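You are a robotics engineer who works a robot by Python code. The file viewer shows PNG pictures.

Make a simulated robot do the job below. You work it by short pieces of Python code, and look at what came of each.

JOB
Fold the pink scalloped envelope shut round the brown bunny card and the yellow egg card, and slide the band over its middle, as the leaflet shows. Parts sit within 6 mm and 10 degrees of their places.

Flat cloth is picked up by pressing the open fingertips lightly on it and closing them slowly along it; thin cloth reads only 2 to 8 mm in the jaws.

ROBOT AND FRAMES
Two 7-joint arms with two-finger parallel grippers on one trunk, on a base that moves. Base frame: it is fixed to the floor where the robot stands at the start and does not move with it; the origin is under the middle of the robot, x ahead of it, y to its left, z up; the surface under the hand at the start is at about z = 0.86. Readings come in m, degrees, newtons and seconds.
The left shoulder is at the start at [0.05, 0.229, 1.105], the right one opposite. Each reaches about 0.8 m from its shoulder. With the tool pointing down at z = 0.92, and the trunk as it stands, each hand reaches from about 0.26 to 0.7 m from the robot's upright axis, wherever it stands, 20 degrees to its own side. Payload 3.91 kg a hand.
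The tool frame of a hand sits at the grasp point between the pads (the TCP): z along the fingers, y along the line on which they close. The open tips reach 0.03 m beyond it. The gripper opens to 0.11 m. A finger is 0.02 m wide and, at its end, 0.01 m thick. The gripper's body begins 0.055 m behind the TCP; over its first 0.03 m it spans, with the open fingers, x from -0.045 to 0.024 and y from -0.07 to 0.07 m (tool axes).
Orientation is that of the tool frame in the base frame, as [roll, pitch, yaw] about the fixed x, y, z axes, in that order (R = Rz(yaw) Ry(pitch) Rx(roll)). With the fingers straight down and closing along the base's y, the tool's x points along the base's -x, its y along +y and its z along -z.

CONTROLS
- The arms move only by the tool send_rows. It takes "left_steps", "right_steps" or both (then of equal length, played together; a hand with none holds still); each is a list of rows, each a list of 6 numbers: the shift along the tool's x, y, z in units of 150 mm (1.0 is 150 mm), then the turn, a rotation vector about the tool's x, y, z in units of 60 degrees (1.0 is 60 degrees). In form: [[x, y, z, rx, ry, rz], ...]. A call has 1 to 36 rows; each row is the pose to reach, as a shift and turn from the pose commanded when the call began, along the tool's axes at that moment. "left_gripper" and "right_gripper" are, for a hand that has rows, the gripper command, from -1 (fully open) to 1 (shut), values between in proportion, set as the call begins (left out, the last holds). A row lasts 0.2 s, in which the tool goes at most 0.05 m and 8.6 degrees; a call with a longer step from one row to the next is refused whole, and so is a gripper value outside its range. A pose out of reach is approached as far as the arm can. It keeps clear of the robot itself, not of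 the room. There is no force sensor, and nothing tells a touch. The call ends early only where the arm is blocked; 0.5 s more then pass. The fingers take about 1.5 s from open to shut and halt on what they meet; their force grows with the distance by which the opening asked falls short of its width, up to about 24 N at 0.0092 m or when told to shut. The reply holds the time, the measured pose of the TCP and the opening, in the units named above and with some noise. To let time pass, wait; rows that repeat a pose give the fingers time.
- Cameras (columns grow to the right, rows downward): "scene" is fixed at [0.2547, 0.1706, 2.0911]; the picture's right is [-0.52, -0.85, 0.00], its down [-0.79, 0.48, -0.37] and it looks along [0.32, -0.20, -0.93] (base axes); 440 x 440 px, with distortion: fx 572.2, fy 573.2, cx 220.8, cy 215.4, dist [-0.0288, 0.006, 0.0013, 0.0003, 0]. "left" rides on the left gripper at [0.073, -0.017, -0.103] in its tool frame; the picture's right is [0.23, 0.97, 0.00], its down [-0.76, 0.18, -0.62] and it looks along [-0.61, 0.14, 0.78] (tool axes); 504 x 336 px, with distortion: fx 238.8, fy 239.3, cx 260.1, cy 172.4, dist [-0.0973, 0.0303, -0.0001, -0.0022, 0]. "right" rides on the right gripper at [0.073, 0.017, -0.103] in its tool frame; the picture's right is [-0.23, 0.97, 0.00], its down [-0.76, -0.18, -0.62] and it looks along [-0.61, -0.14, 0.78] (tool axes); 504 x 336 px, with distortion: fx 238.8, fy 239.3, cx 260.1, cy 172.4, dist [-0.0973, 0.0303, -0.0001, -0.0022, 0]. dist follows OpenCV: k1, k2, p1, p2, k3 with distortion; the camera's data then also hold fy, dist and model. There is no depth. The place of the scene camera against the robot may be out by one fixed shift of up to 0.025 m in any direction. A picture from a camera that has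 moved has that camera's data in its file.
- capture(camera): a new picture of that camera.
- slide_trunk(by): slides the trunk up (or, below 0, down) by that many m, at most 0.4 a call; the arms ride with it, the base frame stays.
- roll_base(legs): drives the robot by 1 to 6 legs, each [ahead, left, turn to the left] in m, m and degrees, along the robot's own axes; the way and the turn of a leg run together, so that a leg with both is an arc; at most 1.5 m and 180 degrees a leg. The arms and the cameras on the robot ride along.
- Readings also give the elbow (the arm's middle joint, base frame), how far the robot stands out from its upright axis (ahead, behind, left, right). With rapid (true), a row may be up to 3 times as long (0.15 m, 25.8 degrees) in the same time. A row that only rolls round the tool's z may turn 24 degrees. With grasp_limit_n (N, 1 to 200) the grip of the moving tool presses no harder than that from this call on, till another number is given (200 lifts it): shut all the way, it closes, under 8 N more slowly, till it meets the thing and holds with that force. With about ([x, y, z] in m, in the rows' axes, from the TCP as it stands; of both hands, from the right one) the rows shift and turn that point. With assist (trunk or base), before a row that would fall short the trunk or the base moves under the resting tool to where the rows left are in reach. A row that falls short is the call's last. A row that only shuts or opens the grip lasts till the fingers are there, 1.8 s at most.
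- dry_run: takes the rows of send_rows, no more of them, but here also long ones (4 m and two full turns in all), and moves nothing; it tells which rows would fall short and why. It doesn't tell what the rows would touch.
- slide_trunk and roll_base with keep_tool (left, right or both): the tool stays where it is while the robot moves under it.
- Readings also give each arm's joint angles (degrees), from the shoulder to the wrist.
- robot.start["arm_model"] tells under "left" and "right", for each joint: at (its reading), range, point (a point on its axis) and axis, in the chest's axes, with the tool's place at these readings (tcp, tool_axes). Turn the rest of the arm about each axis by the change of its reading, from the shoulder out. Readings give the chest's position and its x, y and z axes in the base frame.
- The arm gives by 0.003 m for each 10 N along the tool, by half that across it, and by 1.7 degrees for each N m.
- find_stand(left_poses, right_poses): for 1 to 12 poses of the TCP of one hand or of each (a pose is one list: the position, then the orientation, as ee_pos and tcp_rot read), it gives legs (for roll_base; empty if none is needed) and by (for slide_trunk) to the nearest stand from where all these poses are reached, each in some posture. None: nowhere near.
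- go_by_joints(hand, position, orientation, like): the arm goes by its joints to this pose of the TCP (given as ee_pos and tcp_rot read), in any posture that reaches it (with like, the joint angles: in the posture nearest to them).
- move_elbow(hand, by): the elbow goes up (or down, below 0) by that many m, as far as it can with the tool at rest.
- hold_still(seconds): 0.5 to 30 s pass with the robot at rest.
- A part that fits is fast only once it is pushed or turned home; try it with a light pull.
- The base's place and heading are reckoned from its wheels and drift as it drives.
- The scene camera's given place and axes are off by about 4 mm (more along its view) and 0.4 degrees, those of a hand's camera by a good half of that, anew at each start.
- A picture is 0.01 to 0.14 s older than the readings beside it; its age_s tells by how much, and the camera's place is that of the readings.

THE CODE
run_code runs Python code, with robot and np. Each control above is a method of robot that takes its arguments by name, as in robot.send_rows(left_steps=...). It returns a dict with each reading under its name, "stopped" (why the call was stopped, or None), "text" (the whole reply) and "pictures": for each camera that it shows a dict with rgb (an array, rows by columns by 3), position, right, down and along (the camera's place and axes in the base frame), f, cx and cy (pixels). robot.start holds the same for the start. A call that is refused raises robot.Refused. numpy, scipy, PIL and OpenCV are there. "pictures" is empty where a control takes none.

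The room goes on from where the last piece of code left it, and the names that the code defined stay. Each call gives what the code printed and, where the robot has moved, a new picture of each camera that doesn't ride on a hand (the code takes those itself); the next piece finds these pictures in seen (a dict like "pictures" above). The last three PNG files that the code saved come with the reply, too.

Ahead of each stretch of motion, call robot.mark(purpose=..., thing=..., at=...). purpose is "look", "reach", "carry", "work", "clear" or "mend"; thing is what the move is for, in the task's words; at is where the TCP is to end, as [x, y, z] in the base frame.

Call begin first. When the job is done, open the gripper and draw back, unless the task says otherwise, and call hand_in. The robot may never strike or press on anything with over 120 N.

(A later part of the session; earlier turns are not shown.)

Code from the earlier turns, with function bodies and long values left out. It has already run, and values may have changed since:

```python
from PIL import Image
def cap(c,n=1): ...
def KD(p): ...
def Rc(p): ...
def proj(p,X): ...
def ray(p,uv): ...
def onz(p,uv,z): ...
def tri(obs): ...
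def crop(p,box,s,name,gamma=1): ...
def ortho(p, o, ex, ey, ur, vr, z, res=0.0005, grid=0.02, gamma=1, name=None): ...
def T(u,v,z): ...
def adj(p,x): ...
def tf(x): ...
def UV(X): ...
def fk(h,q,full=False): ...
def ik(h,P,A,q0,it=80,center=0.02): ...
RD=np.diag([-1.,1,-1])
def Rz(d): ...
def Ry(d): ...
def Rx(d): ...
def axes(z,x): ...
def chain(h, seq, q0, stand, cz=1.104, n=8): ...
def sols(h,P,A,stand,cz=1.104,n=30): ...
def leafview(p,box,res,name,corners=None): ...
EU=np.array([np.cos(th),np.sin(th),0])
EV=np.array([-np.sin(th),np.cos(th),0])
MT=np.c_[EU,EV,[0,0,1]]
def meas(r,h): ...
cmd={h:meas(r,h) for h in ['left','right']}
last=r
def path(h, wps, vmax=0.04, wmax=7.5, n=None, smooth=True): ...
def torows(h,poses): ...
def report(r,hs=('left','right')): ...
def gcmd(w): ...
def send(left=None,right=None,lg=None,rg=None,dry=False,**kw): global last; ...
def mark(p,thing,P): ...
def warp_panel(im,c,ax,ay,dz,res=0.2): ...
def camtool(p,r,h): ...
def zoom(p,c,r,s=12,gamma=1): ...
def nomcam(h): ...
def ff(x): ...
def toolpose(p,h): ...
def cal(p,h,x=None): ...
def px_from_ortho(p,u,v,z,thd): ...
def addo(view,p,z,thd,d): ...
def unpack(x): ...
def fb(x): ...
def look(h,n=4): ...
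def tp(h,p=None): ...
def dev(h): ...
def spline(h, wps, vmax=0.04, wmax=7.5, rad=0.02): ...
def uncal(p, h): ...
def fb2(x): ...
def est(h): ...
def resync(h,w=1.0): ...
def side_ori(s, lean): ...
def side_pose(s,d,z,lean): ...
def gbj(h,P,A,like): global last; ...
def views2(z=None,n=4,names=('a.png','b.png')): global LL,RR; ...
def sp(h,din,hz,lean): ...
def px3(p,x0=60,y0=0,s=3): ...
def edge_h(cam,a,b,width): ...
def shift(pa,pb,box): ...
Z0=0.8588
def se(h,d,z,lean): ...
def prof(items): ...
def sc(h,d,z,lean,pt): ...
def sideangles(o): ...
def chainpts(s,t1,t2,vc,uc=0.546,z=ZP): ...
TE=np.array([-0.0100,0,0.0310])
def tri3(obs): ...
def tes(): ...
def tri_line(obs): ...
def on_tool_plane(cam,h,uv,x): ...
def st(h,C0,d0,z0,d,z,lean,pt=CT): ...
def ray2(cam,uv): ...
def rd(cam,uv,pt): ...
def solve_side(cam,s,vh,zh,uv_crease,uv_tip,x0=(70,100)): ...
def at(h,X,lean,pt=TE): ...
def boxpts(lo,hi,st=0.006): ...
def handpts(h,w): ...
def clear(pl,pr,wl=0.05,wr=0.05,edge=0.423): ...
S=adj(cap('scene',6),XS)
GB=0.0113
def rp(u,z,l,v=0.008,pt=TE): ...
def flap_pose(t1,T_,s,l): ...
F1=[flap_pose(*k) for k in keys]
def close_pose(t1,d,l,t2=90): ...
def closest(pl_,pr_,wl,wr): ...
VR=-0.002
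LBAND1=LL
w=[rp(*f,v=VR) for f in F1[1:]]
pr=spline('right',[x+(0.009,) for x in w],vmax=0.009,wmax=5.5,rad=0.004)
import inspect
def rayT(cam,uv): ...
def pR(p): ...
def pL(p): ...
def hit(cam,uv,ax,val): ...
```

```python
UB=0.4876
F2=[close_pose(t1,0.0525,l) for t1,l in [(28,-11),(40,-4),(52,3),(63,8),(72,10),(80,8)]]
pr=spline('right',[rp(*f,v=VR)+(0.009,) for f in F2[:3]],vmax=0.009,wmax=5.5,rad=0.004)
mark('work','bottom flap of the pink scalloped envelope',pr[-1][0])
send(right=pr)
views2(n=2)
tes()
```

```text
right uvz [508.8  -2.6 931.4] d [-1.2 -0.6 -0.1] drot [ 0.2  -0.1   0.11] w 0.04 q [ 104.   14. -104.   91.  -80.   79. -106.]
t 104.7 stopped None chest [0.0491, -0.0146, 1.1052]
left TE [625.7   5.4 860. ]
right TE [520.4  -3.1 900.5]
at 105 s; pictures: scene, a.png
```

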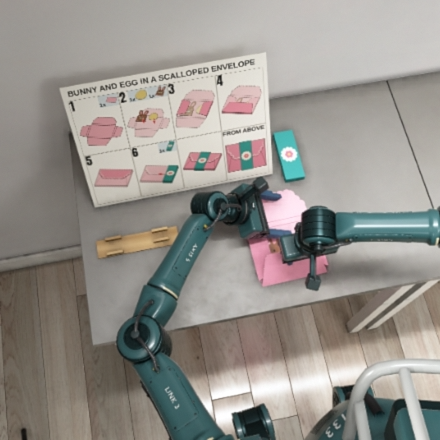

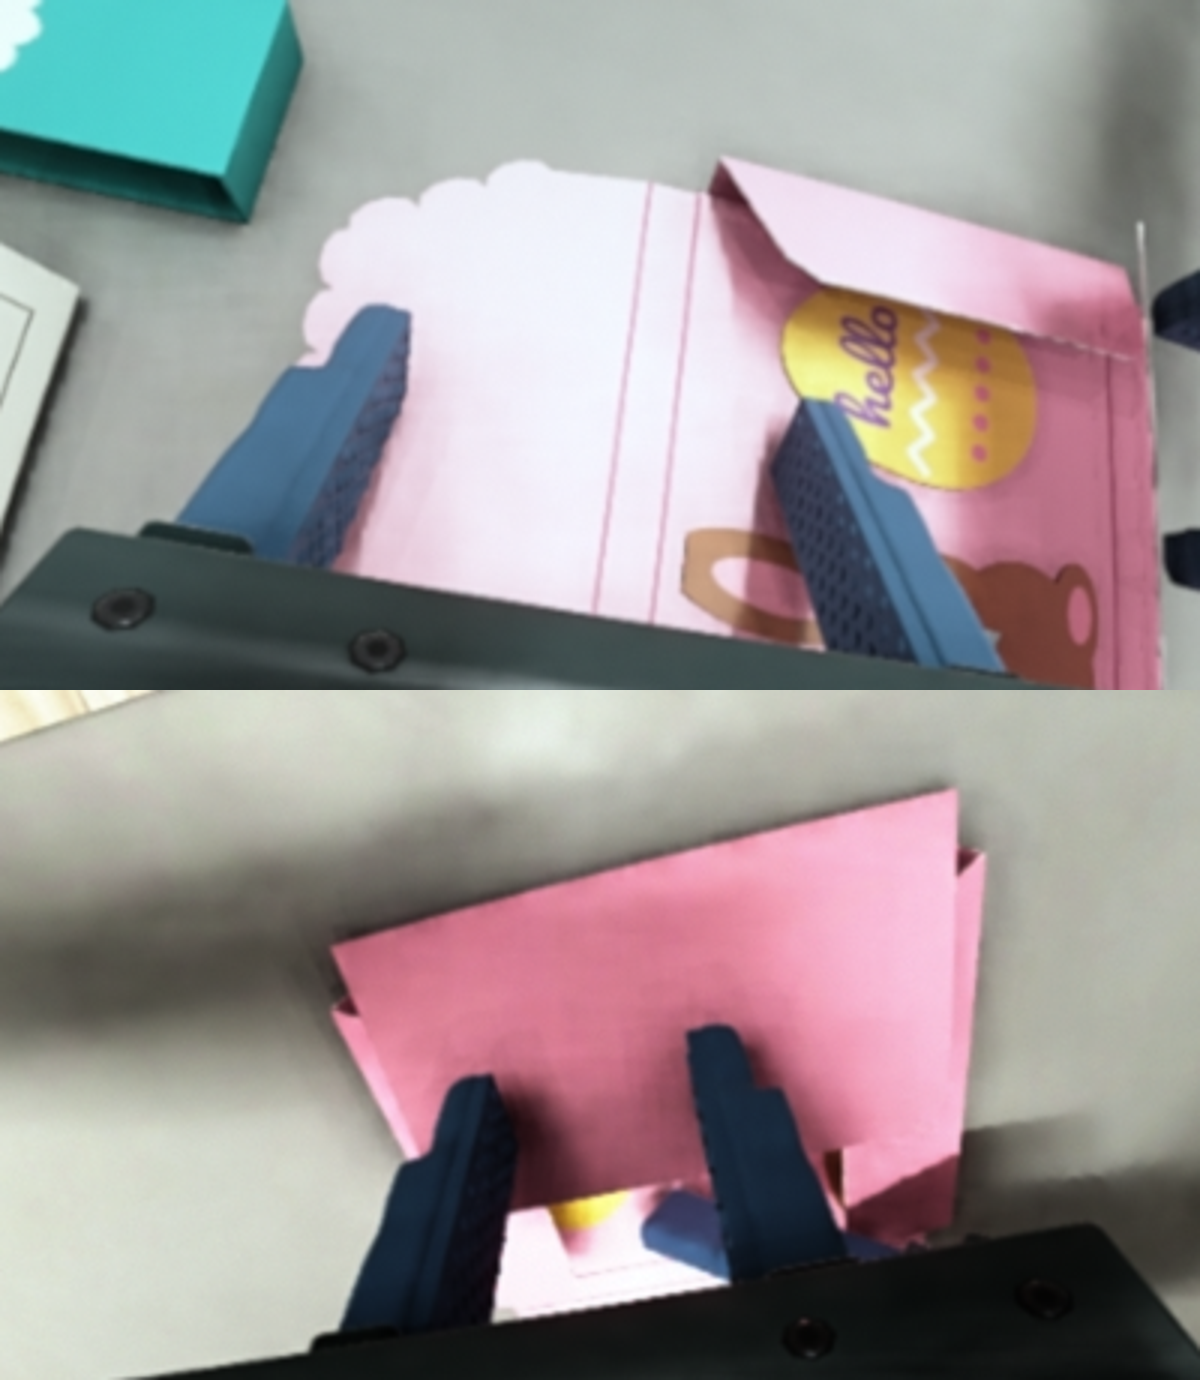

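```python
for z in (0.003,0.006,0.009,0.012):
    a=hit(RR,pR((332,946)),2,Z0+z); b=hit(RR,pR((957,790)),2,Z0+z)
    print('outer z',z,np.round(a*1000,1),np.round(b*1000,1),round(np.linalg.norm(a-b)*1000,1))
for z in (0.010,):
    a=hit(RR,pR((331,1007)),2,Z0+z); b=hit(RR,pR((985,853)),2,Z0+z)
    print('side corner z',z,np.round(a*1000,1),np.round(b*1000,1),round(np.linalg.norm(a-b)*1000,1))
for z in (0.05,0.054,0.058):
    a=hit(RR,pR((510,1212)),2,Z0+z); b=hit(RR,pR((843,1147)),2,Z0+z)
    print('tip z',z,np.round(a*1000,1),np.round(b*1000,1))
    print('   L tip',np.round(hit(LL,pL((1141,226)),2,Z0+z)*1000,1))
```

```text
outer z 0.003 [478.6 -61.2 861.8] [476.5  85.7 861.8] 146.9
outer z 0.006 [477.8 -59.8 864.8] [475.7  84.4 864.8] 144.3
outer z 0.009 [476.9 -58.5 867.8] [474.8  83.1 867.8] 141.7
outer z 0.012 [476.  -57.2 870.8] [474.   81.9 870.8] 139.1
side corner z 0.01 [490.6 -65.2 868.8] [488.8  89.9 868.8] 155.1
tip z 0.05 [531.8 -28.9 908.8] [530.8  46.6 908.8]
   L tip [530.1 -42.7 908.8]
tip z 0.054 [528.5 -27.5 912.8] [527.5  45.5 912.8]
   L tip [534.7 -38.6 912.8]
tip z 0.058 [525.1 -26.1 916.8] [524.2  44.4 916.8]
   L tip [539.3 -34.6 916.8]
at 105 s; pictures: none, as the robot has not moved
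```

```python
print(LBAND1['rgb'].shape, LBAND1['rgbf'].dtype)
crop(LBAND1,(0,0,180,100),8,'a.png',gamma=0.6)
Image.fromarray(LBAND1['rgb']).resize((1008,672),Image.BICUBIC).save('b.png')
```

```text
(336, 504, 3) float64
at 105 s; pictures: a.png, b.png
```

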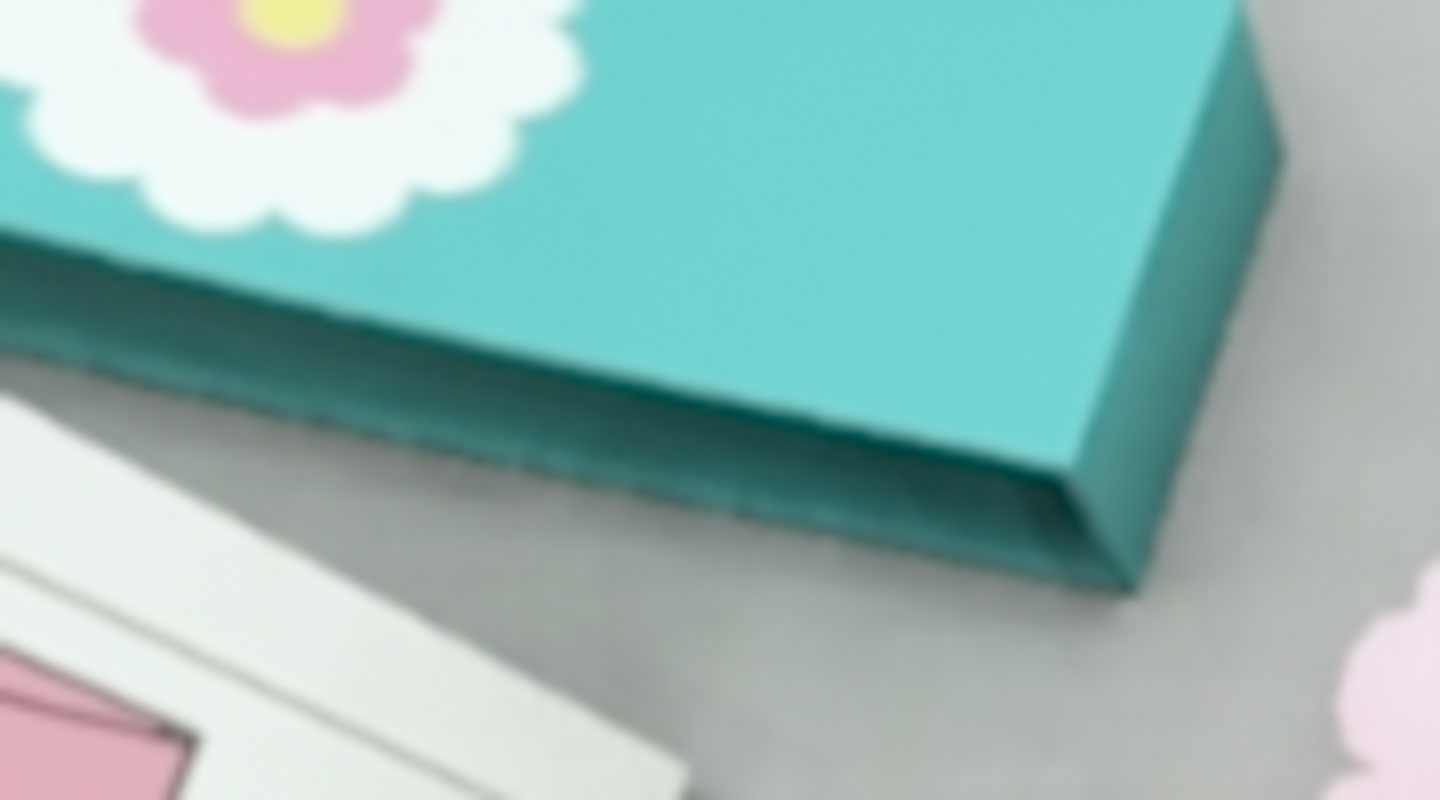

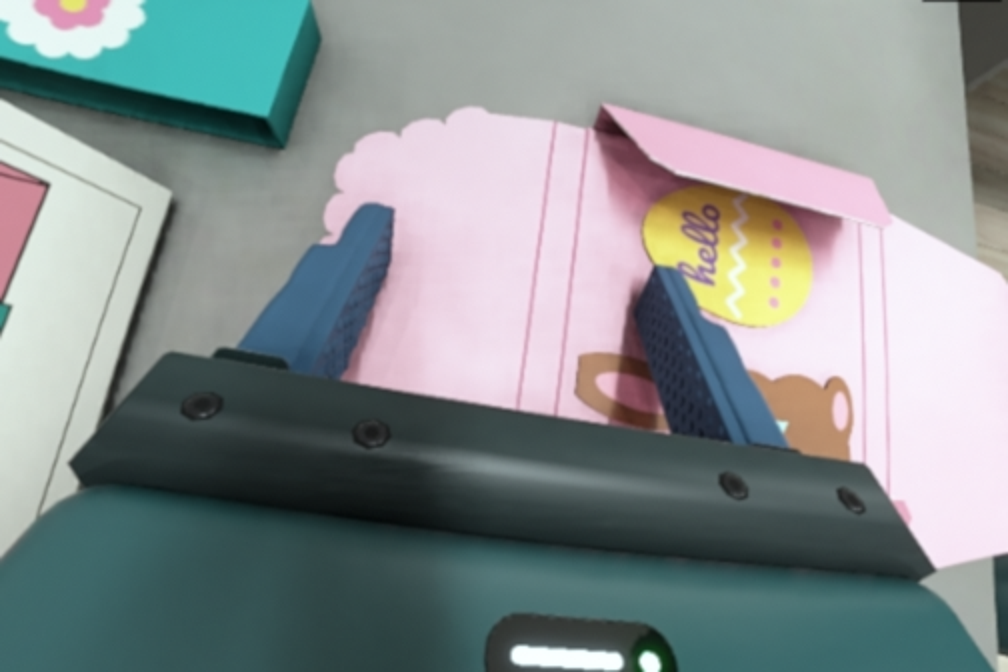

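```python
def c8(p): return np.array([(p[0]+0.5)/8-0.5,(p[1]+0.5)/8-0.5])
B0=hit(LBAND1,c8((1138,598)),2,Z0); B1=hit(LBAND1,c8((1286,152)),2,Z0); B2=hit(LBAND1,c8((0,358)),2,Z0)
print('bottom corners',np.round(B0*1000,1),np.round(B1*1000,1),np.round(B2*1000,1))
for z in (0.015,0.016,0.017,0.018,0.019):
    print(z,np.round(hit(LBAND1,c8((1073,472)),2,Z0+z)*1000,1),np.round(hit(LBAND1,c8((0,226)),2,Z0+z)*1000,1),np.round(hit(LBAND1,c8((1240,0)),2,Z0+z)*1000,1),'flower',np.round(hit(LBAND1,c8((292,8)),2,Z0+z)*1000,1))
im=ortho(LBAND1,[0,0],EU,EV,(0.69,0.85),(-0.085,-0.01),Z0+0.017,res=0.00015,grid=0.01,name='a.png')
im=ortho(S,[0,0],EU,EV,(0.69,0.85),(-0.085,-0.01),Z0+0.017,res=0.00015,grid=0.01,name='b.png')
```

```text
bottom corners [708.9 -28.2 858.8] [708.4 -74.9 858.8] [797.9 -29.2 858.8]
0.015 [709.6 -29.1 873.8] [785.6 -30.8 873.8] [709.  -75.6 873.8] flower [774.5 -54.5 873.8]
0.016 [709.1 -28.5 874.8] [784.6 -30.2 874.8] [708.5 -74.6 874.8] flower [773.5 -53.7 874.8]
0.017 [708.6 -27.9 875.8] [783.5 -29.5 875.8] [708.1 -73.6 875.8] flower [772.5 -52.9 875.8]
0.018 [708.1 -27.2 876.8] [782.4 -28.9 876.8] [707.6 -72.6 876.8] flower [771.5 -52.  876.8]
0.019 [707.6 -26.6 877.8] [781.4 -28.2 877.8] [707.1 -71.7 877.8] flower [770.6 -51.2 877.8]
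at 105 s; pictures: a.png, b.png
```

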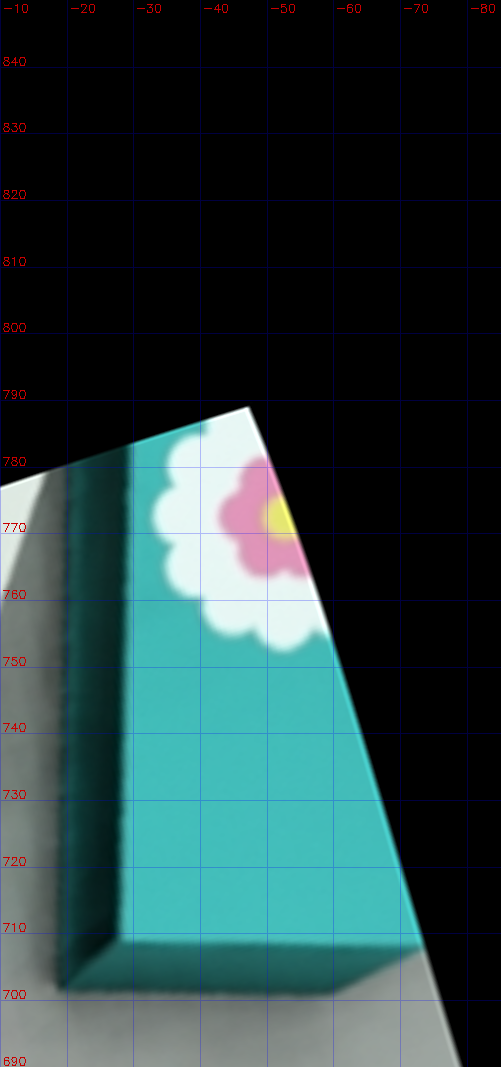

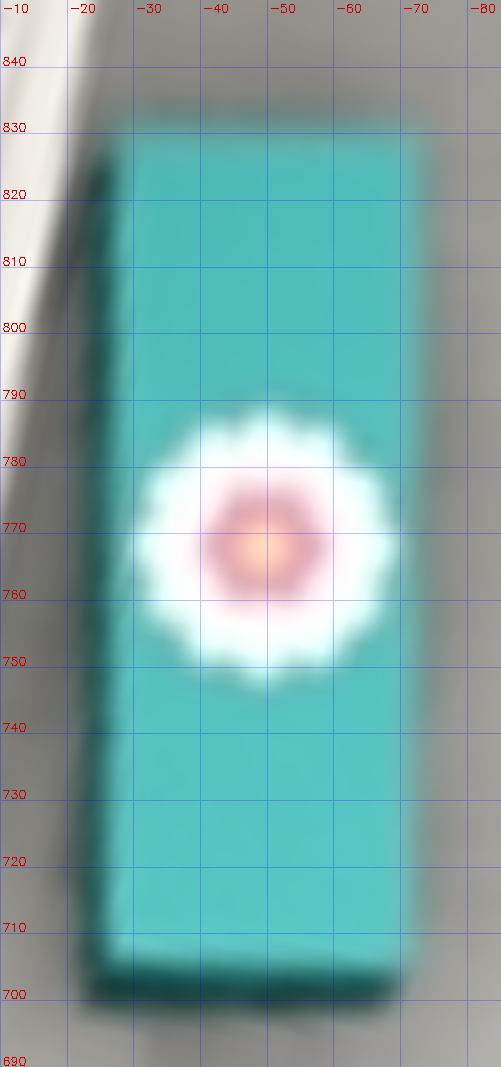

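```python
import dis
dis.dis(sols); dis.dis(chain)
```

```text
LOAD_CONST               3 (1)
              BUILD_TUPLE              2
              BINARY_SUBSCR
              LOAD_FAST                9 (q)
              BINARY_OP               10 (-)
              CALL                     2
              CALL                     1
              STORE_FAST              14 (mg)

 10           LOAD_FAST_LOAD_FAST    215 (key, out)
              CONTAINS_OP              1
              POP_JUMP_IF_TRUE        13 (to L4)
              LOAD_FAST_LOAD_FAST    231 (mg, out)
              LOAD_FAST               13 (key)
              BINARY_SUBSCR
              LOAD_CONST               2 (0)
              BINARY_SUBSCR
              COMPARE_OP             148 (bool(>))
              POP_JUMP_IF_TRUE         2 (to L4)
              JUMP_BACKWARD          208 (to L1)
      L4:     LOAD_FAST_LOAD_FAST    233 (mg, q)
              LOAD_FAST_LOAD_FAST    195 (el, stand)
              LOAD_CONST               2 (0)
              BINARY_SUBSCR
              LOAD_FAST                3 (stand)
              LOAD_CONST               3 (1)
              BINARY_SUBSCR
              LOAD_FAST                4 (cz)
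              BUILD_LIST               3
              BINARY_OP                0 (+)
              BUILD_TUPLE              3
              LOAD_FAST_LOAD_FAST    125 (out, key)
              STORE_SUBSCR
              JUMP_BACKWARD          227 (to L1)

  5   L5:     END_FOR
              POP_TOP

 11           LOAD_FAST                7 (out)
              LOAD_ATTR               19 (items + NULL|self)
              CALL                     0
              GET_ITER
      L6:     FOR_ITER                56 (to L7)
              UNPACK_SEQUENCE          2
              STORE_FAST              15 (k)
              UNPACK_SEQUENCE          3
              STORE_FAST_STORE_FAST  233 (mg, q)
              STORE_FAST              12 (el)
              LOAD_GLOBAL             21 (print + NULL)
              LOAD_CONST              12 ('   ')
              LOAD_FAST                9 (q)
              LOAD_ATTR               23 (round + NULL|self)
              LOAD_CONST               2 (0)
              CALL                     1
              LOAD_CONST              13 ('margin %.0f')
              LOAD_FAST               14 (mg)
              BINARY_OP                6 (%)
              LOAD_FAST               12 (el)
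              LOAD_ATTR               23 (round + NULL|self)
              LOAD_CONST              11 (2)
              CALL                     1
              CALL                     4
              POP_TOP
              JUMP_BACKWARD           58 (to L6)
      L7:     END_FOR
              POP_TOP
              RETURN_CONST             0 (None)
 38           RESUME                   0

 40           LOAD_GLOBAL              0 (np)
              LOAD_ATTR                3 (array + NULL|self)
              LOAD_FAST                2 (q0)
              LOAD_GLOBAL              4 (float)
              CALL                     2
              STORE_FAST               6 (q)
              LOAD_GLOBAL              7 (fk + NULL)
              LOAD_FAST_LOAD_FAST      6 (h, q)
              CALL                     2
              UNPACK_SEQUENCE          2
              STORE_FAST_STORE_FAST  120 (P0, A0)

 41           LOAD_FAST                1 (seq)
              GET_ITER
      L1:     FOR_ITER               236 (to L4)
              UNPACK_SEQUENCE          3
              STORE_FAST_STORE_FAST  154 (name, P)
              STORE_FAST              11 (A)

 42           LOAD_GLOBAL              0 (np)
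              LOAD_ATTR                3 (array + NULL|self)
              LOAD_FAST               10 (P)
              CALL                     1
              LOAD_GLOBAL              0 (np)
              LOAD_ATTR                3 (array + NULL|self)
              LOAD_FAST                3 (stand)
              LOAD_CONST               1 (0)
              BINARY_SUBSCR
              LOAD_FAST                3 (stand)
              LOAD_CONST               2 (1)
              BINARY_SUBSCR
              LOAD_FAST                4 (cz)
              BUILD_LIST               3
              CALL                     1
              BINARY_OP               10 (-)
              STORE_FAST              10 (P)

 43           LOAD_GLOBAL              9 (Slerp + NULL)
              LOAD_CONST               1 (0)
              LOAD_CONST               2 (1)
              BUILD_LIST               2
              LOAD_GLOBAL             10 (Rot)
              LOAD_ATTR               13 (from_matrix + NULL|self)
              LOAD_FAST_LOAD_FAST    139 (A0, A)
              BUILD_LIST               2
              CALL                     1
              CALL                     2
              STORE_FAST              12 (sl)

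 44           LOAD_GLOBAL              0 (np)
              LOAD_ATTR               15 (linspace + NULL|self)
              LOAD_CONST               1 (0)
              LOAD_CONST               2 (1)
              LOAD_FAST                5 (n)
              LOAD_CONST               2 (1)
              BINARY_OP                0 (+)
              CALL                     3
              LOAD_CONST               2 (1)
              LOAD_CONST               0 (None)
              BINARY_SLICE
              GET_ITER
      L2:     FOR_ITER                47 (to L3)
              STORE_FAST              13 (s)

 45           LOAD_GLOBAL             17 (ik + NULL)
              LOAD_FAST_LOAD_FAST      7 (h, P0)
              LOAD_FAST_LOAD_FAST    167 (P, P0)
              BINARY_OP               10 (-)
              LOAD_FAST               13 (s)
              BINARY_OP                5 (*)
              BINARY_OP                0 (+)
              LOAD_FAST               12 (sl)
              PUSH_NULL
              LOAD_FAST               13 (s)
              CALL                     1
              LOAD_ATTR               19 (as_matrix + NULL|self)
              CALL                     0
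              LOAD_FAST                6 (q)
              LOAD_CONST               3 (25)
              LOAD_CONST               4 (('it',))
              CALL_KW                  5
              UNPACK_SEQUENCE          4
              STORE_FAST_STORE_FAST  110 (q, ep)
              STORE_FAST              15 (er)
              STORE_FAST              16 (el)
              JUMP_BACKWARD           49 (to L2)

 44   L3:     END_FOR
              POP_TOP

 46           LOAD_FAST_LOAD_FAST    171 (P, A)
              STORE_FAST_STORE_FAST  135 (A0, P0)

 47           LOAD_GLOBAL             21 (print + NULL)
              LOAD_FAST_LOAD_FAST      9 (h, name)
              LOAD_FAST                6 (q)
              LOAD_ATTR               23 (round + NULL|self)
              LOAD_CONST               1 (0)
              CALL                     1
              LOAD_CONST               5 ('err %.3f %.1f')
              LOAD_FAST_CHECK         14 (ep)
              LOAD_FAST_CHECK         15 (er)
              BUILD_TUPLE              2
              BINARY_OP                6 (%)
              LOAD_CONST               6 ('elbow')
              LOAD_FAST_CHECK         16 (el)
              LOAD_FAST                3 (stand)
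              LOAD_CONST               1 (0)
              BINARY_SUBSCR
              LOAD_FAST                3 (stand)
              LOAD_CONST               2 (1)
              BINARY_SUBSCR
              LOAD_FAST                4 (cz)
              BUILD_LIST               3
              BINARY_OP                0 (+)
              LOAD_ATTR               23 (round + NULL|self)
              LOAD_CONST               7 (2)
              CALL                     1
              CALL                     6
              POP_TOP
              JUMP_BACKWARD          238 (to L1)

 41   L4:     END_FOR
              POP_TOP

 48           LOAD_FAST                6 (q)
              RETURN_VALUE
at 105 s; pictures: none, as the robot has not moved
```

```python
ch=MT.T@np.array(last['chest position']); print(ch)
stand=(ch[0],ch[1])
def EP(E,x,y,z):
    phi,uc,vc=E; s,c=np.sin(np.radians(phi)),np.cos(np.radians(phi))
    return np.array([uc+x*s+y*c, vc-x*c+y*s, Z0+z])
def Lori(gam,pitch=0):
    g=np.radians(gam); z=np.array([np.cos(g),np.sin(g),0]); x=np.array([np.sin(g),-np.cos(g),0])
    return np.column_stack([x,np.cross(z,x),z])
def Lpinch(E,xt,yt,beta,z=0.0064):
    A=Lori(E[0]+beta-90); return EP(E,xt,yt,z)-A[:,2]*0.031, A
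def Rside(E,x,y,z,lean=0,ramp=0,pt=np.array([0,0,0.031])):
    A=Rz(E[0])@Ry(ramp)@side_ori(-1,lean)
    return EP(E,x,y,z)-A@pt, A
ql=last['left_joint angles']; qr=last['right_joint angles']; print(ql,qr)
for vc in (0.0,-0.06,-0.12):
    E=(30,0.458,vc); E2=(30,0.436,vc); E3=(30,0.436-0.105*0.5,vc+0.105*0.866)
    print('vc',vc)
    p1=Lpinch(E,-0.054,-0.0205,50); p0=(p1[0]-p1[1][:,2]*0.06,p1[1])
    chain('left',[('pre',)+p0,('pinch',)+p1,('pinch2',)+Lpinch(E2,-0.037,0,50),('retract',)+Lpinch(E3,-0.037,0,50)],ql,stand)
    chain('right',[('bot',)+Rside(E,0,-0.07,0.04,15),('top',)+Rside(E2,0.02,0.10,0.02,0,20),('topclosed',)+Rside(E2,0.02,-0.02,0.014,10,0)],qr,stand)
```

```text
[0.05116614 0.00244876 1.1052    ]
[73.7, 24.1, -78.4, 64.0, -61.1, 59.6, -65.1] [103.6, 14.4, -103.9, 91.1, -79.8, 78.6, -105.6]
vc 0.0
left pre [ -54.   -4.  -33.  133. -144.  -12. -154.] err 0.000 0.0 elbow [-0.14  0.2   0.91]
left pinch [ -45.  -16.  -28.  129. -146.   -1. -154.] err 0.000 0.0 elbow [-0.1   0.14  0.88]
left pinch2 [ -45.  -17.  -28.  128. -147.   -0. -154.] err 0.000 0.0 elbow [-0.09  0.13  0.88]
left retract [ -54.    5.  -20.  139. -136.   -7. -147.] err 0.000 0.0 elbow [-0.14  0.25  0.91]
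right bot [ 97.  33. -96. 117. -77.  74. -39.] err 0.000 0.0 elbow [ 0.37 -0.38  1.13]
right top [  94.  -10. -105.   45.  -68.  101.  -67.] err 0.000 0.0 elbow [ 0.4  -0.16  1.12]
right topclosed [ 95.  27. -99. 110. -81.  75. -40.] err 0.000 0.0 elbow [ 0.38 -0.35  1.13]
vc -0.06
left pre [ 101.  -23. -142.  131. -158.  115.   69.] err 0.050 13.5 elbow [0.38 0.1  1.14]
left pinch [  99.  -23. -145.  123. -162.  115.   68.] err 0.025 6.8 elbow [0.38 0.1  1.13]
left pinch2 [  98.  -23. -145.  122. -162.  115.   67.] err 0.023 6.2 elbow [0.38 0.1  1.13]
left retract [ 108.  -23. -147.  140. -151.  115.   82.] err 0.050 14.1 elbow [0.37 0.1  1.17]
right bot [ 96.  45. -95. 121. -76.  76. -45.] err 0.000 0.0 elbow [ 0.33 -0.43  1.13]
right top [  97.    2. -107.   59.  -67.   98.  -66.] err 0.000 0.0 elbow [ 0.41 -0.22  1.14]
right topclosed [ 95.  39. -98. 115. -82.  77. -45.] err 0.000 0.0 elbow [ 0.36 -0.4   1.12]
vc -0.12
left pre [  93.  -23. -135.  122. -164.  115.   55.] err 0.046 12.6 elbow [0.38 0.1  1.11]
left pinch [  93.  -23. -136.  115. -164.  115.   55.] err 0.021 6.3 elbow [0.38 0.1  1.1 ]
left pinch2 [  93.  -23. -136.  114. -164.  115.   54.] err 0.020 6.0 elbow [0.38 0.1  1.1 ]
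left retract [ 102.  -23. -144.  132. -158.  115.   72.] err 0.047 12.5 elbow [0.38 0.1  1.15]
right bot [ 95.  56. -95. 123. -75.  79. -54.] err 0.000 0.0 elbow [ 0.29 -0.47  1.12]
right top [  98.   12. -108.   68.  -69.   97.  -67.] err 0.000 0.0 elbow [ 0.41 -0.27  1.14]
right topclosed [ 94.  50. -97. 118. -82.  79. -53.] err 0.000 0.0 elbow [ 0.32 -0.45  1.12]
at 105 s; pictures: none, as the robot has not moved
```

```python
for phi,beta,vc in [(40,0,0.0),(40,0,-0.06),(35,20,-0.03)]:
    E2=(phi,0.435,vc); s,c=np.sin(np.radians(phi)),np.cos(np.radians(phi)); E3=(phi,0.435-0.105*s,vc+0.105*c)
    print('phi,beta,vc',phi,beta,vc)
    for nm,EE in (('pinch2',E2),('retract',E3)):
        P,A=Lpinch(EE,-0.033,0,beta)
        print(nm,np.round(P,3)); sols('left',P,A,stand,n=24)
```

```text
phi,beta,vc 40 0 0.0
pinch2 [0.394 0.049 0.865]
    [-25.  12. -14. 130.  75. -33.  23.] margin 14 [-0.01  0.29  0.82]
    [ -19.   28.  -26.  130. -109.   16. -144.] margin 14 [0.03 0.37 0.84]
    [  53.   54. -109.  130.  -74.  -43. -151.] margin 14 [0.25 0.47 0.98]
    [ 42.  56. -98. 130. 106.  37.  27.] margin 14 [0.23 0.48 0.96]
    [169. 141. 144. 130.  29.  -5.  84.] margin 1 [0.07 0.42 0.86]
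retract [0.326 0.129 0.865]
    [163. 109. 134. 136.  64.  26.  56.] margin 7 [0.08 0.52 0.99]
    [-43.   6.   8. 136.  97. -51.   5.] margin 8 [-0.1   0.26  0.87]
    [-41.  50. -14. 136. -10.  13. 124.] margin 8 [-0.02  0.47  0.94]
    [-45.  29.  -2. 136. 113. -28.  -5.] margin 8 [-0.08  0.38  0.9 ]
    [ 163.  109.  134.  136. -116.  -26. -124.] margin 7 [0.08 0.52 0.99]
phi,beta,vc 40 0 -0.06
pinch2 [ 0.394 -0.011  0.865]
    [ -15.   18.  -34.  127. -134.   18. -128.] margin 17 [0.04 0.32 0.81]
    [ -2.  32. -48. 127. -16. -12. 124.] margin 17 [0.1  0.38 0.83]
    [ 39.  43. -94. 127. 118.  39.  11.] margin 17 [0.25 0.43 0.92]
    [  56.   40. -112.  127.  -62.  -51. -160.] margin 12 [0.3  0.42 0.96]
retract [0.326 0.069 0.865]
    [  39.   62. -107.  137.  -85.  -44. -154.] margin 7 [0.2  0.5  0.97]
    [-42.  11.  -9. 137.  87. -36.   7.] margin 7 [-0.09  0.29  0.86]
    [  35.   62. -103.  137.   95.   42.   26.] margin 7 [0.19 0.5  0.97]
phi,beta,vc 35 20 -0.03
pinch2 [0.391 0.015 0.865]
    [-21.  19. -37. 130. -26. -14. 117.] margin 14 [0.01 0.32 0.82]
    [ -30.    4.  -26.  130. -142.   16. -137.] margin 14 [-0.04  0.24  0.83]
    [  42.   41. -104.  130.  120.   63.    8.] margin 14 [0.26 0.42 0.92]
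retract [0.33  0.101 0.865]
    [ -43.   31.  -21.  139. -130.   -2. -134.] margin 5 [-0.07  0.39  0.89]
    [-44.  29. -20. 139. -33.   2. 129.] margin 5 [-0.07  0.38  0.89]
    [ 162.  124.  128.  139.  -87.  -33. -166.] margin 5 [0.06 0.48 0.92]
    [161. 124. 129. 139.  93.  32.  14.] margin 5 [0.05 0.48 0.92]
at 105 s; pictures: none, as the robot has not moved
```

```python
TIP=np.array([0,0,0.031])
E0=(0,0.5475,0.0125)
hov=Rside(E0,0.008,-0.075,0.088,12)
w=[rp(0.503,Z0+0.062,0,VR)+(0.015,),(rp(0.490,Z0+0.086,0,VR)[0],Rz(15)@RD,0.02),hov]
pr=spline('right',w,vmax=0.03,wmax=8.0,rad=0.008)
print(len(pr)); clear([cmd['left']],pr,0.08,0.04)
for P,A in pr: print(np.round((P+A@TIP-[0,0,Z0])*1000),end=' ')
mark('mend','bottom flap of the pink scalloped envelope',pr[-1][0])
send(right=pr)
views2(n=2)
tes()
```

```text
17
hands,tableL,tableR,leaflet [(41, -1, 53, 51), (52, -1, 65, 51), (67, -1, 78, 51), (77, -1, 86, 51), (73, -1, 85, 51), (72, -1, 85, 51), (71, -1, 85, 51), (70, -1, 85, 51), (68, -1, 84, 51), (67, -1, 84, 51), (67, -1, 84, 51), (68, -1, 84, 51), (69, -1, 84, 51), (69, -1, 85, 51), (69, -1, 85, 51), (68, -1, 85, 51), (69, -1, 86, 51)]
[501.  -2.  53.] [491.  -2.  65.] [485.  -2.  78.] [480.  -2.  86.] [479.  -1.  86.] [478.  -1.  86.] [477.  -1.  86.] [476.  -0.  87.] [475.   1.  87.] [475.   1.  87.] [474.   2.  87.] [474.   2.  87.] [473.   3.  87.] [473.   3.  87.] [473.   4.  88.] [473.   4.  88.] [472.   5.  88.] right uvz [472.7  -2.7 975.4] d [ 0.2 -0.8 -1.7] drot [ 0.    0.1  -0.08] w 0.0395 q [ 112.   22. -106.  101.  -67.   68.  -16.]
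t 108.4 stopped None chest [0.0491, -0.0147, 1.1049]
left TE [625.7   5.3 860. ]
right TE [471.1  -5.  945.4]
at 108 s; pictures: scene, a.png
```

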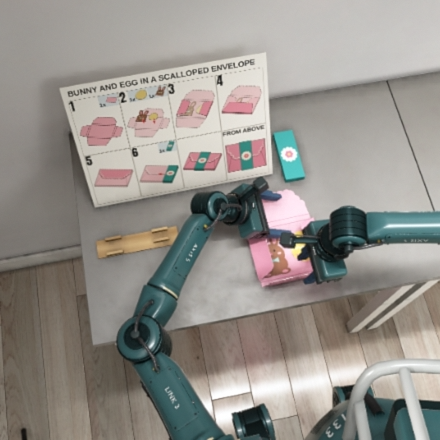

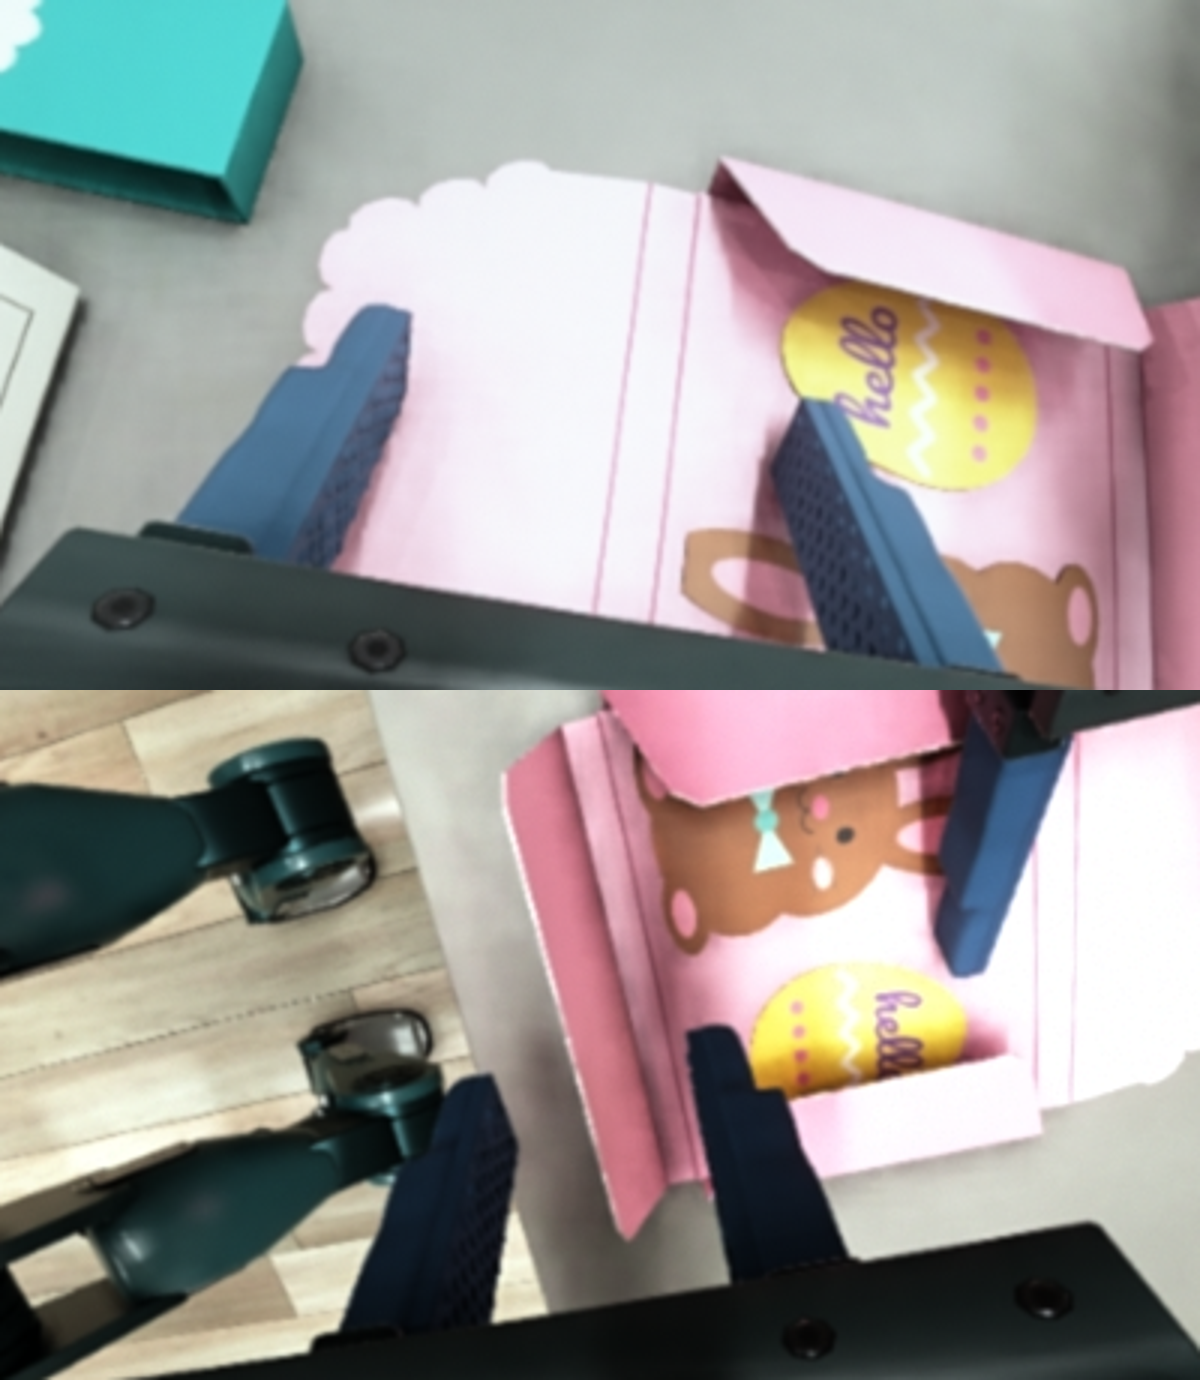

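```python
print('inner',[np.round(hit(RR,pR(p),2,Z0+0.0008)*1000,1) for p in [(600,715),(668,1030)]])
print('outer',[np.round(hit(RR,pR(p),2,Z0+0.0008)*1000,1) for p in [(562,732),(667,1185)]])
for z in (0.070,0.073):
    print('tip',z,[np.round(hit(RR,pR(p),2,Z0+z)*1000,1) for p in [(505,812),(620,1228)]])
im=ortho(RR,[0,0],EU,EV,(0.44,0.66),(-0.08,0.11),0.8600,res=0.00025,grid=0.01,name='a.png')
```

```text
inner [array([486.4,  87. , 859.6]), array([487.6,  -5.7, 859.6])]
outer [array([474.8,  85.4, 859.6]), array([476.7, -60.7, 859.6])]
tip 0.07 [array([463.8,  63. , 928.8]), array([466. , -38.4, 928.8])]
tip 0.073 [array([464.3,  62.7, 931.8]), array([466.4, -36.9, 931.8])]
at 108 s; pictures: a.png
```

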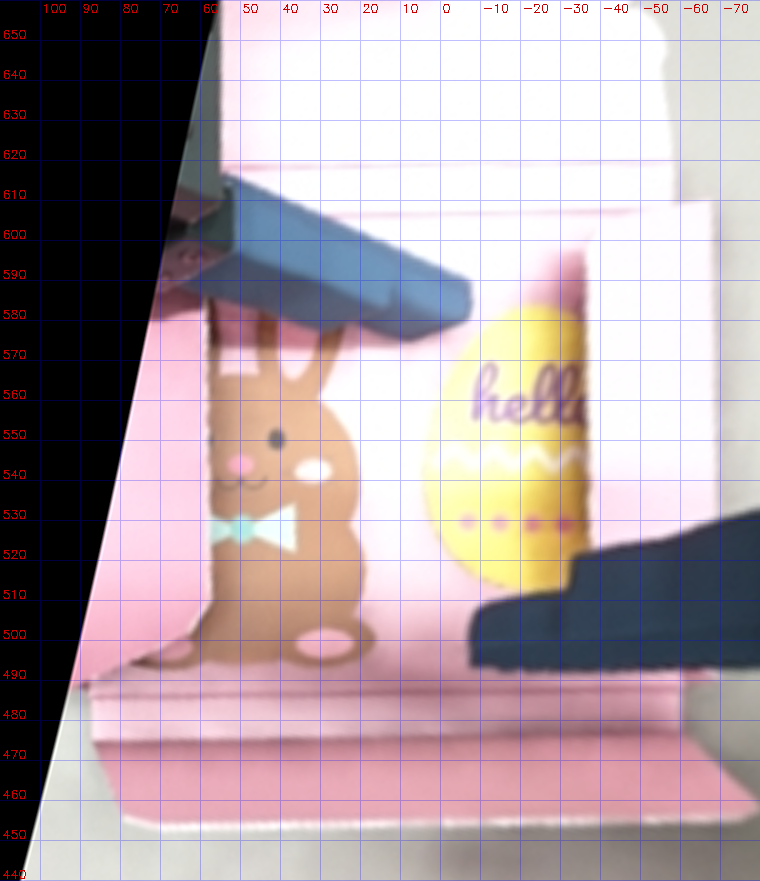

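```python
resync('right',0.7)
E0=(0.75,0.5471,0.0125)
YB=-0.0598   # inner crease
g0=Rside(E0,0.008,YB-GB-0.0002,0.037,12)
pr=path('right',[g0],vmax=0.018)
mark('mend','bottom flap of the pink scalloped envelope',g0[0])
send(right=pr)
send(right=[g0],rg=0.0,grasp_limit_n=8)
views2(n=1)
tes(); print(last['right_grip_width'])
```

```text
right uvz [475.9  -2.6 927.8] d [-0.1  0.3  1.7] drot [0.   0.   0.35] w 0.0395 q [ 108.   21. -110.  101.  -72.   62.  -17.]
t 109.4 stopped None chest [0.0492, -0.0147, 1.1056]
right uvz [475.5  -2.1 927.6] d [-0.5  0.7  1.5] drot [-0.09 -0.39  0.07] w 0.0004 q [ 108.   21. -110.  102.  -72.   62.  -16.]
t 112.2 stopped None chest [0.0492, -0.0146, 1.1056]
left TE [625.7   5.4 860. ]
right TE [475.8  -5.2 895.4]
0.0004
at 112 s; pictures: scene, a.png
```

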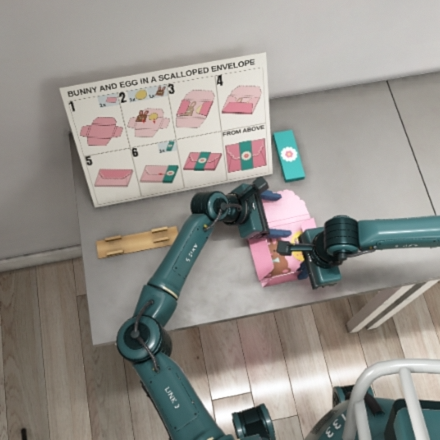

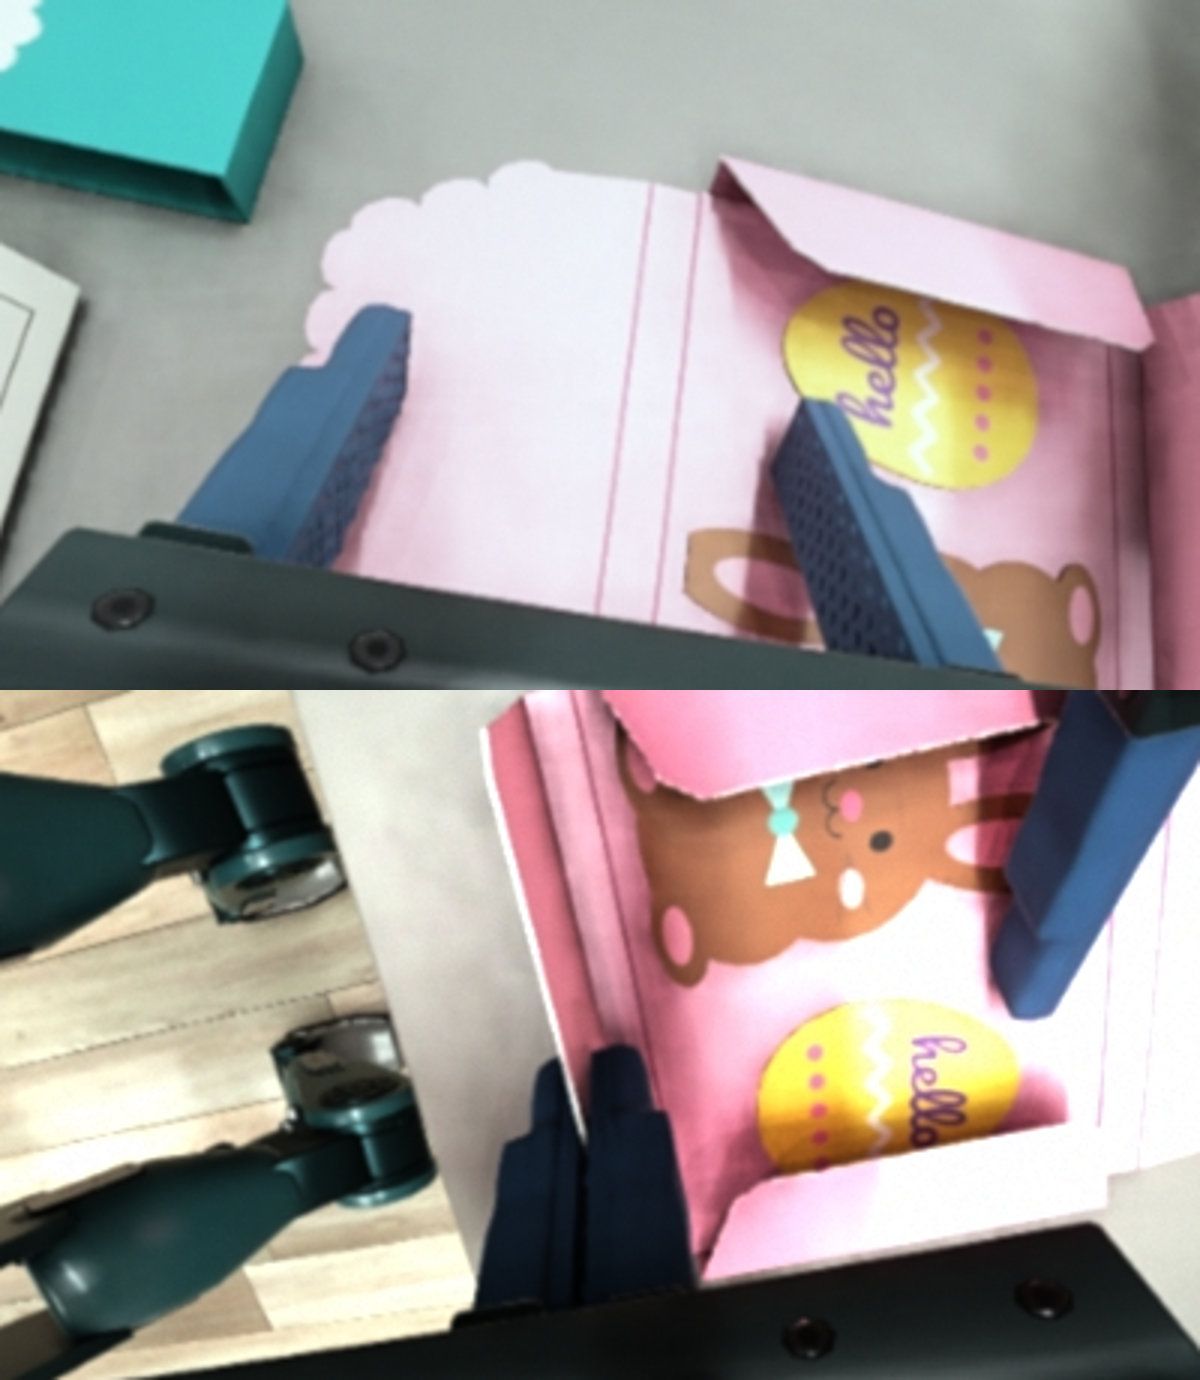

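```python
def Eframe(E):
    return np.array([E[1],E[2],Z0]), Rz(E[0])
def carry(pose,Ea,Eb,dz=0):
    oa,Ra=Eframe(Ea); ob,Rb=Eframe(Eb); R_=Rb@Ra.T
    return ob+R_@(pose[0]-oa)+[0,0,dz], R_@pose[1]
E1=(40,0.472,-0.05)
n=13
ss=[(1-np.cos(np.pi*k/n))/2*0.7+0.3*k/n for k in range(1,n+1)]
Es=[tuple(np.array(E0)+(np.array(E1)-np.array(E0))*s) for s in ss]
pl=[carry(cmd['left'],E0,E,dz=0.0010) for E in Es]
pr=[carry(cmd['right'],E0,E) for E in Es]
clear(pl[::3],pr[::3],0.08,0.0)
r=send(left=pl,right=pr,dry=True)
```

```text
hands,tableL,tableR,leaflet [(63, 0, 35, 53), (63, 0, 35, 68), (63, 0, 35, 94), (63, 0, 35, 122), (63, 0, 35, 139)]
13 rows: every row is in reach
at 112 s; pictures: scene
```

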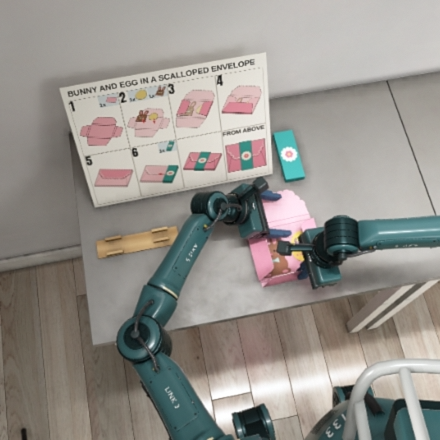

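```python
mark('carry','pink scalloped envelope',pr[-1][0])
send(left=pl,right=pr)
views2(n=2)
tes()
def orthoE(cam,E,xr,yr,z,res=0.00025,grid=0.01,name='b.png',gamma=1):
    o=MT@np.array([E[1],E[2],0]); R_=MT@Rz(E[0])
    return ortho(cam,o[:2],R_[:2,0] if np.size(EU)==2 else R_[:,0],R_[:2,1] if np.size(EU)==2 else R_[:,1],yr,(-xr[1],-xr[0]),Z0+z,res=res,grid=grid,gamma=gamma,name=name)
print(EU,EV)
im=orthoE(LL,E1,(-0.05,0.10),(-0.09,0.15),0.0010,res=0.00025)
```

```text
left uvz [525.   10.9 887.9] d [-0.6  1.9  1.4] drot [-0.54 -0.44  0.15] w 0.08 q [  75.   38.  -91.  115. -136.   42.   41.]
right uvz [ 427.1 -106.6  927.2] d [0.5 0.3 1.1] drot [ 0.32 -0.37  0.1 ] w 0.0004 q [ 107.   40. -109.  115.  -71.   72.  -61.]
t 115.4 stopped None chest [0.0483, -0.0135, 1.1033]
left TE [536.1  -5.9 861. ]
right TE [ 428.1 -110.4  894.6]
[ 0.94380095 -0.33051439  0.        ] [0.33051439 0.94380095 0.        ]
at 115 s; pictures: scene, a.png, b.png
```

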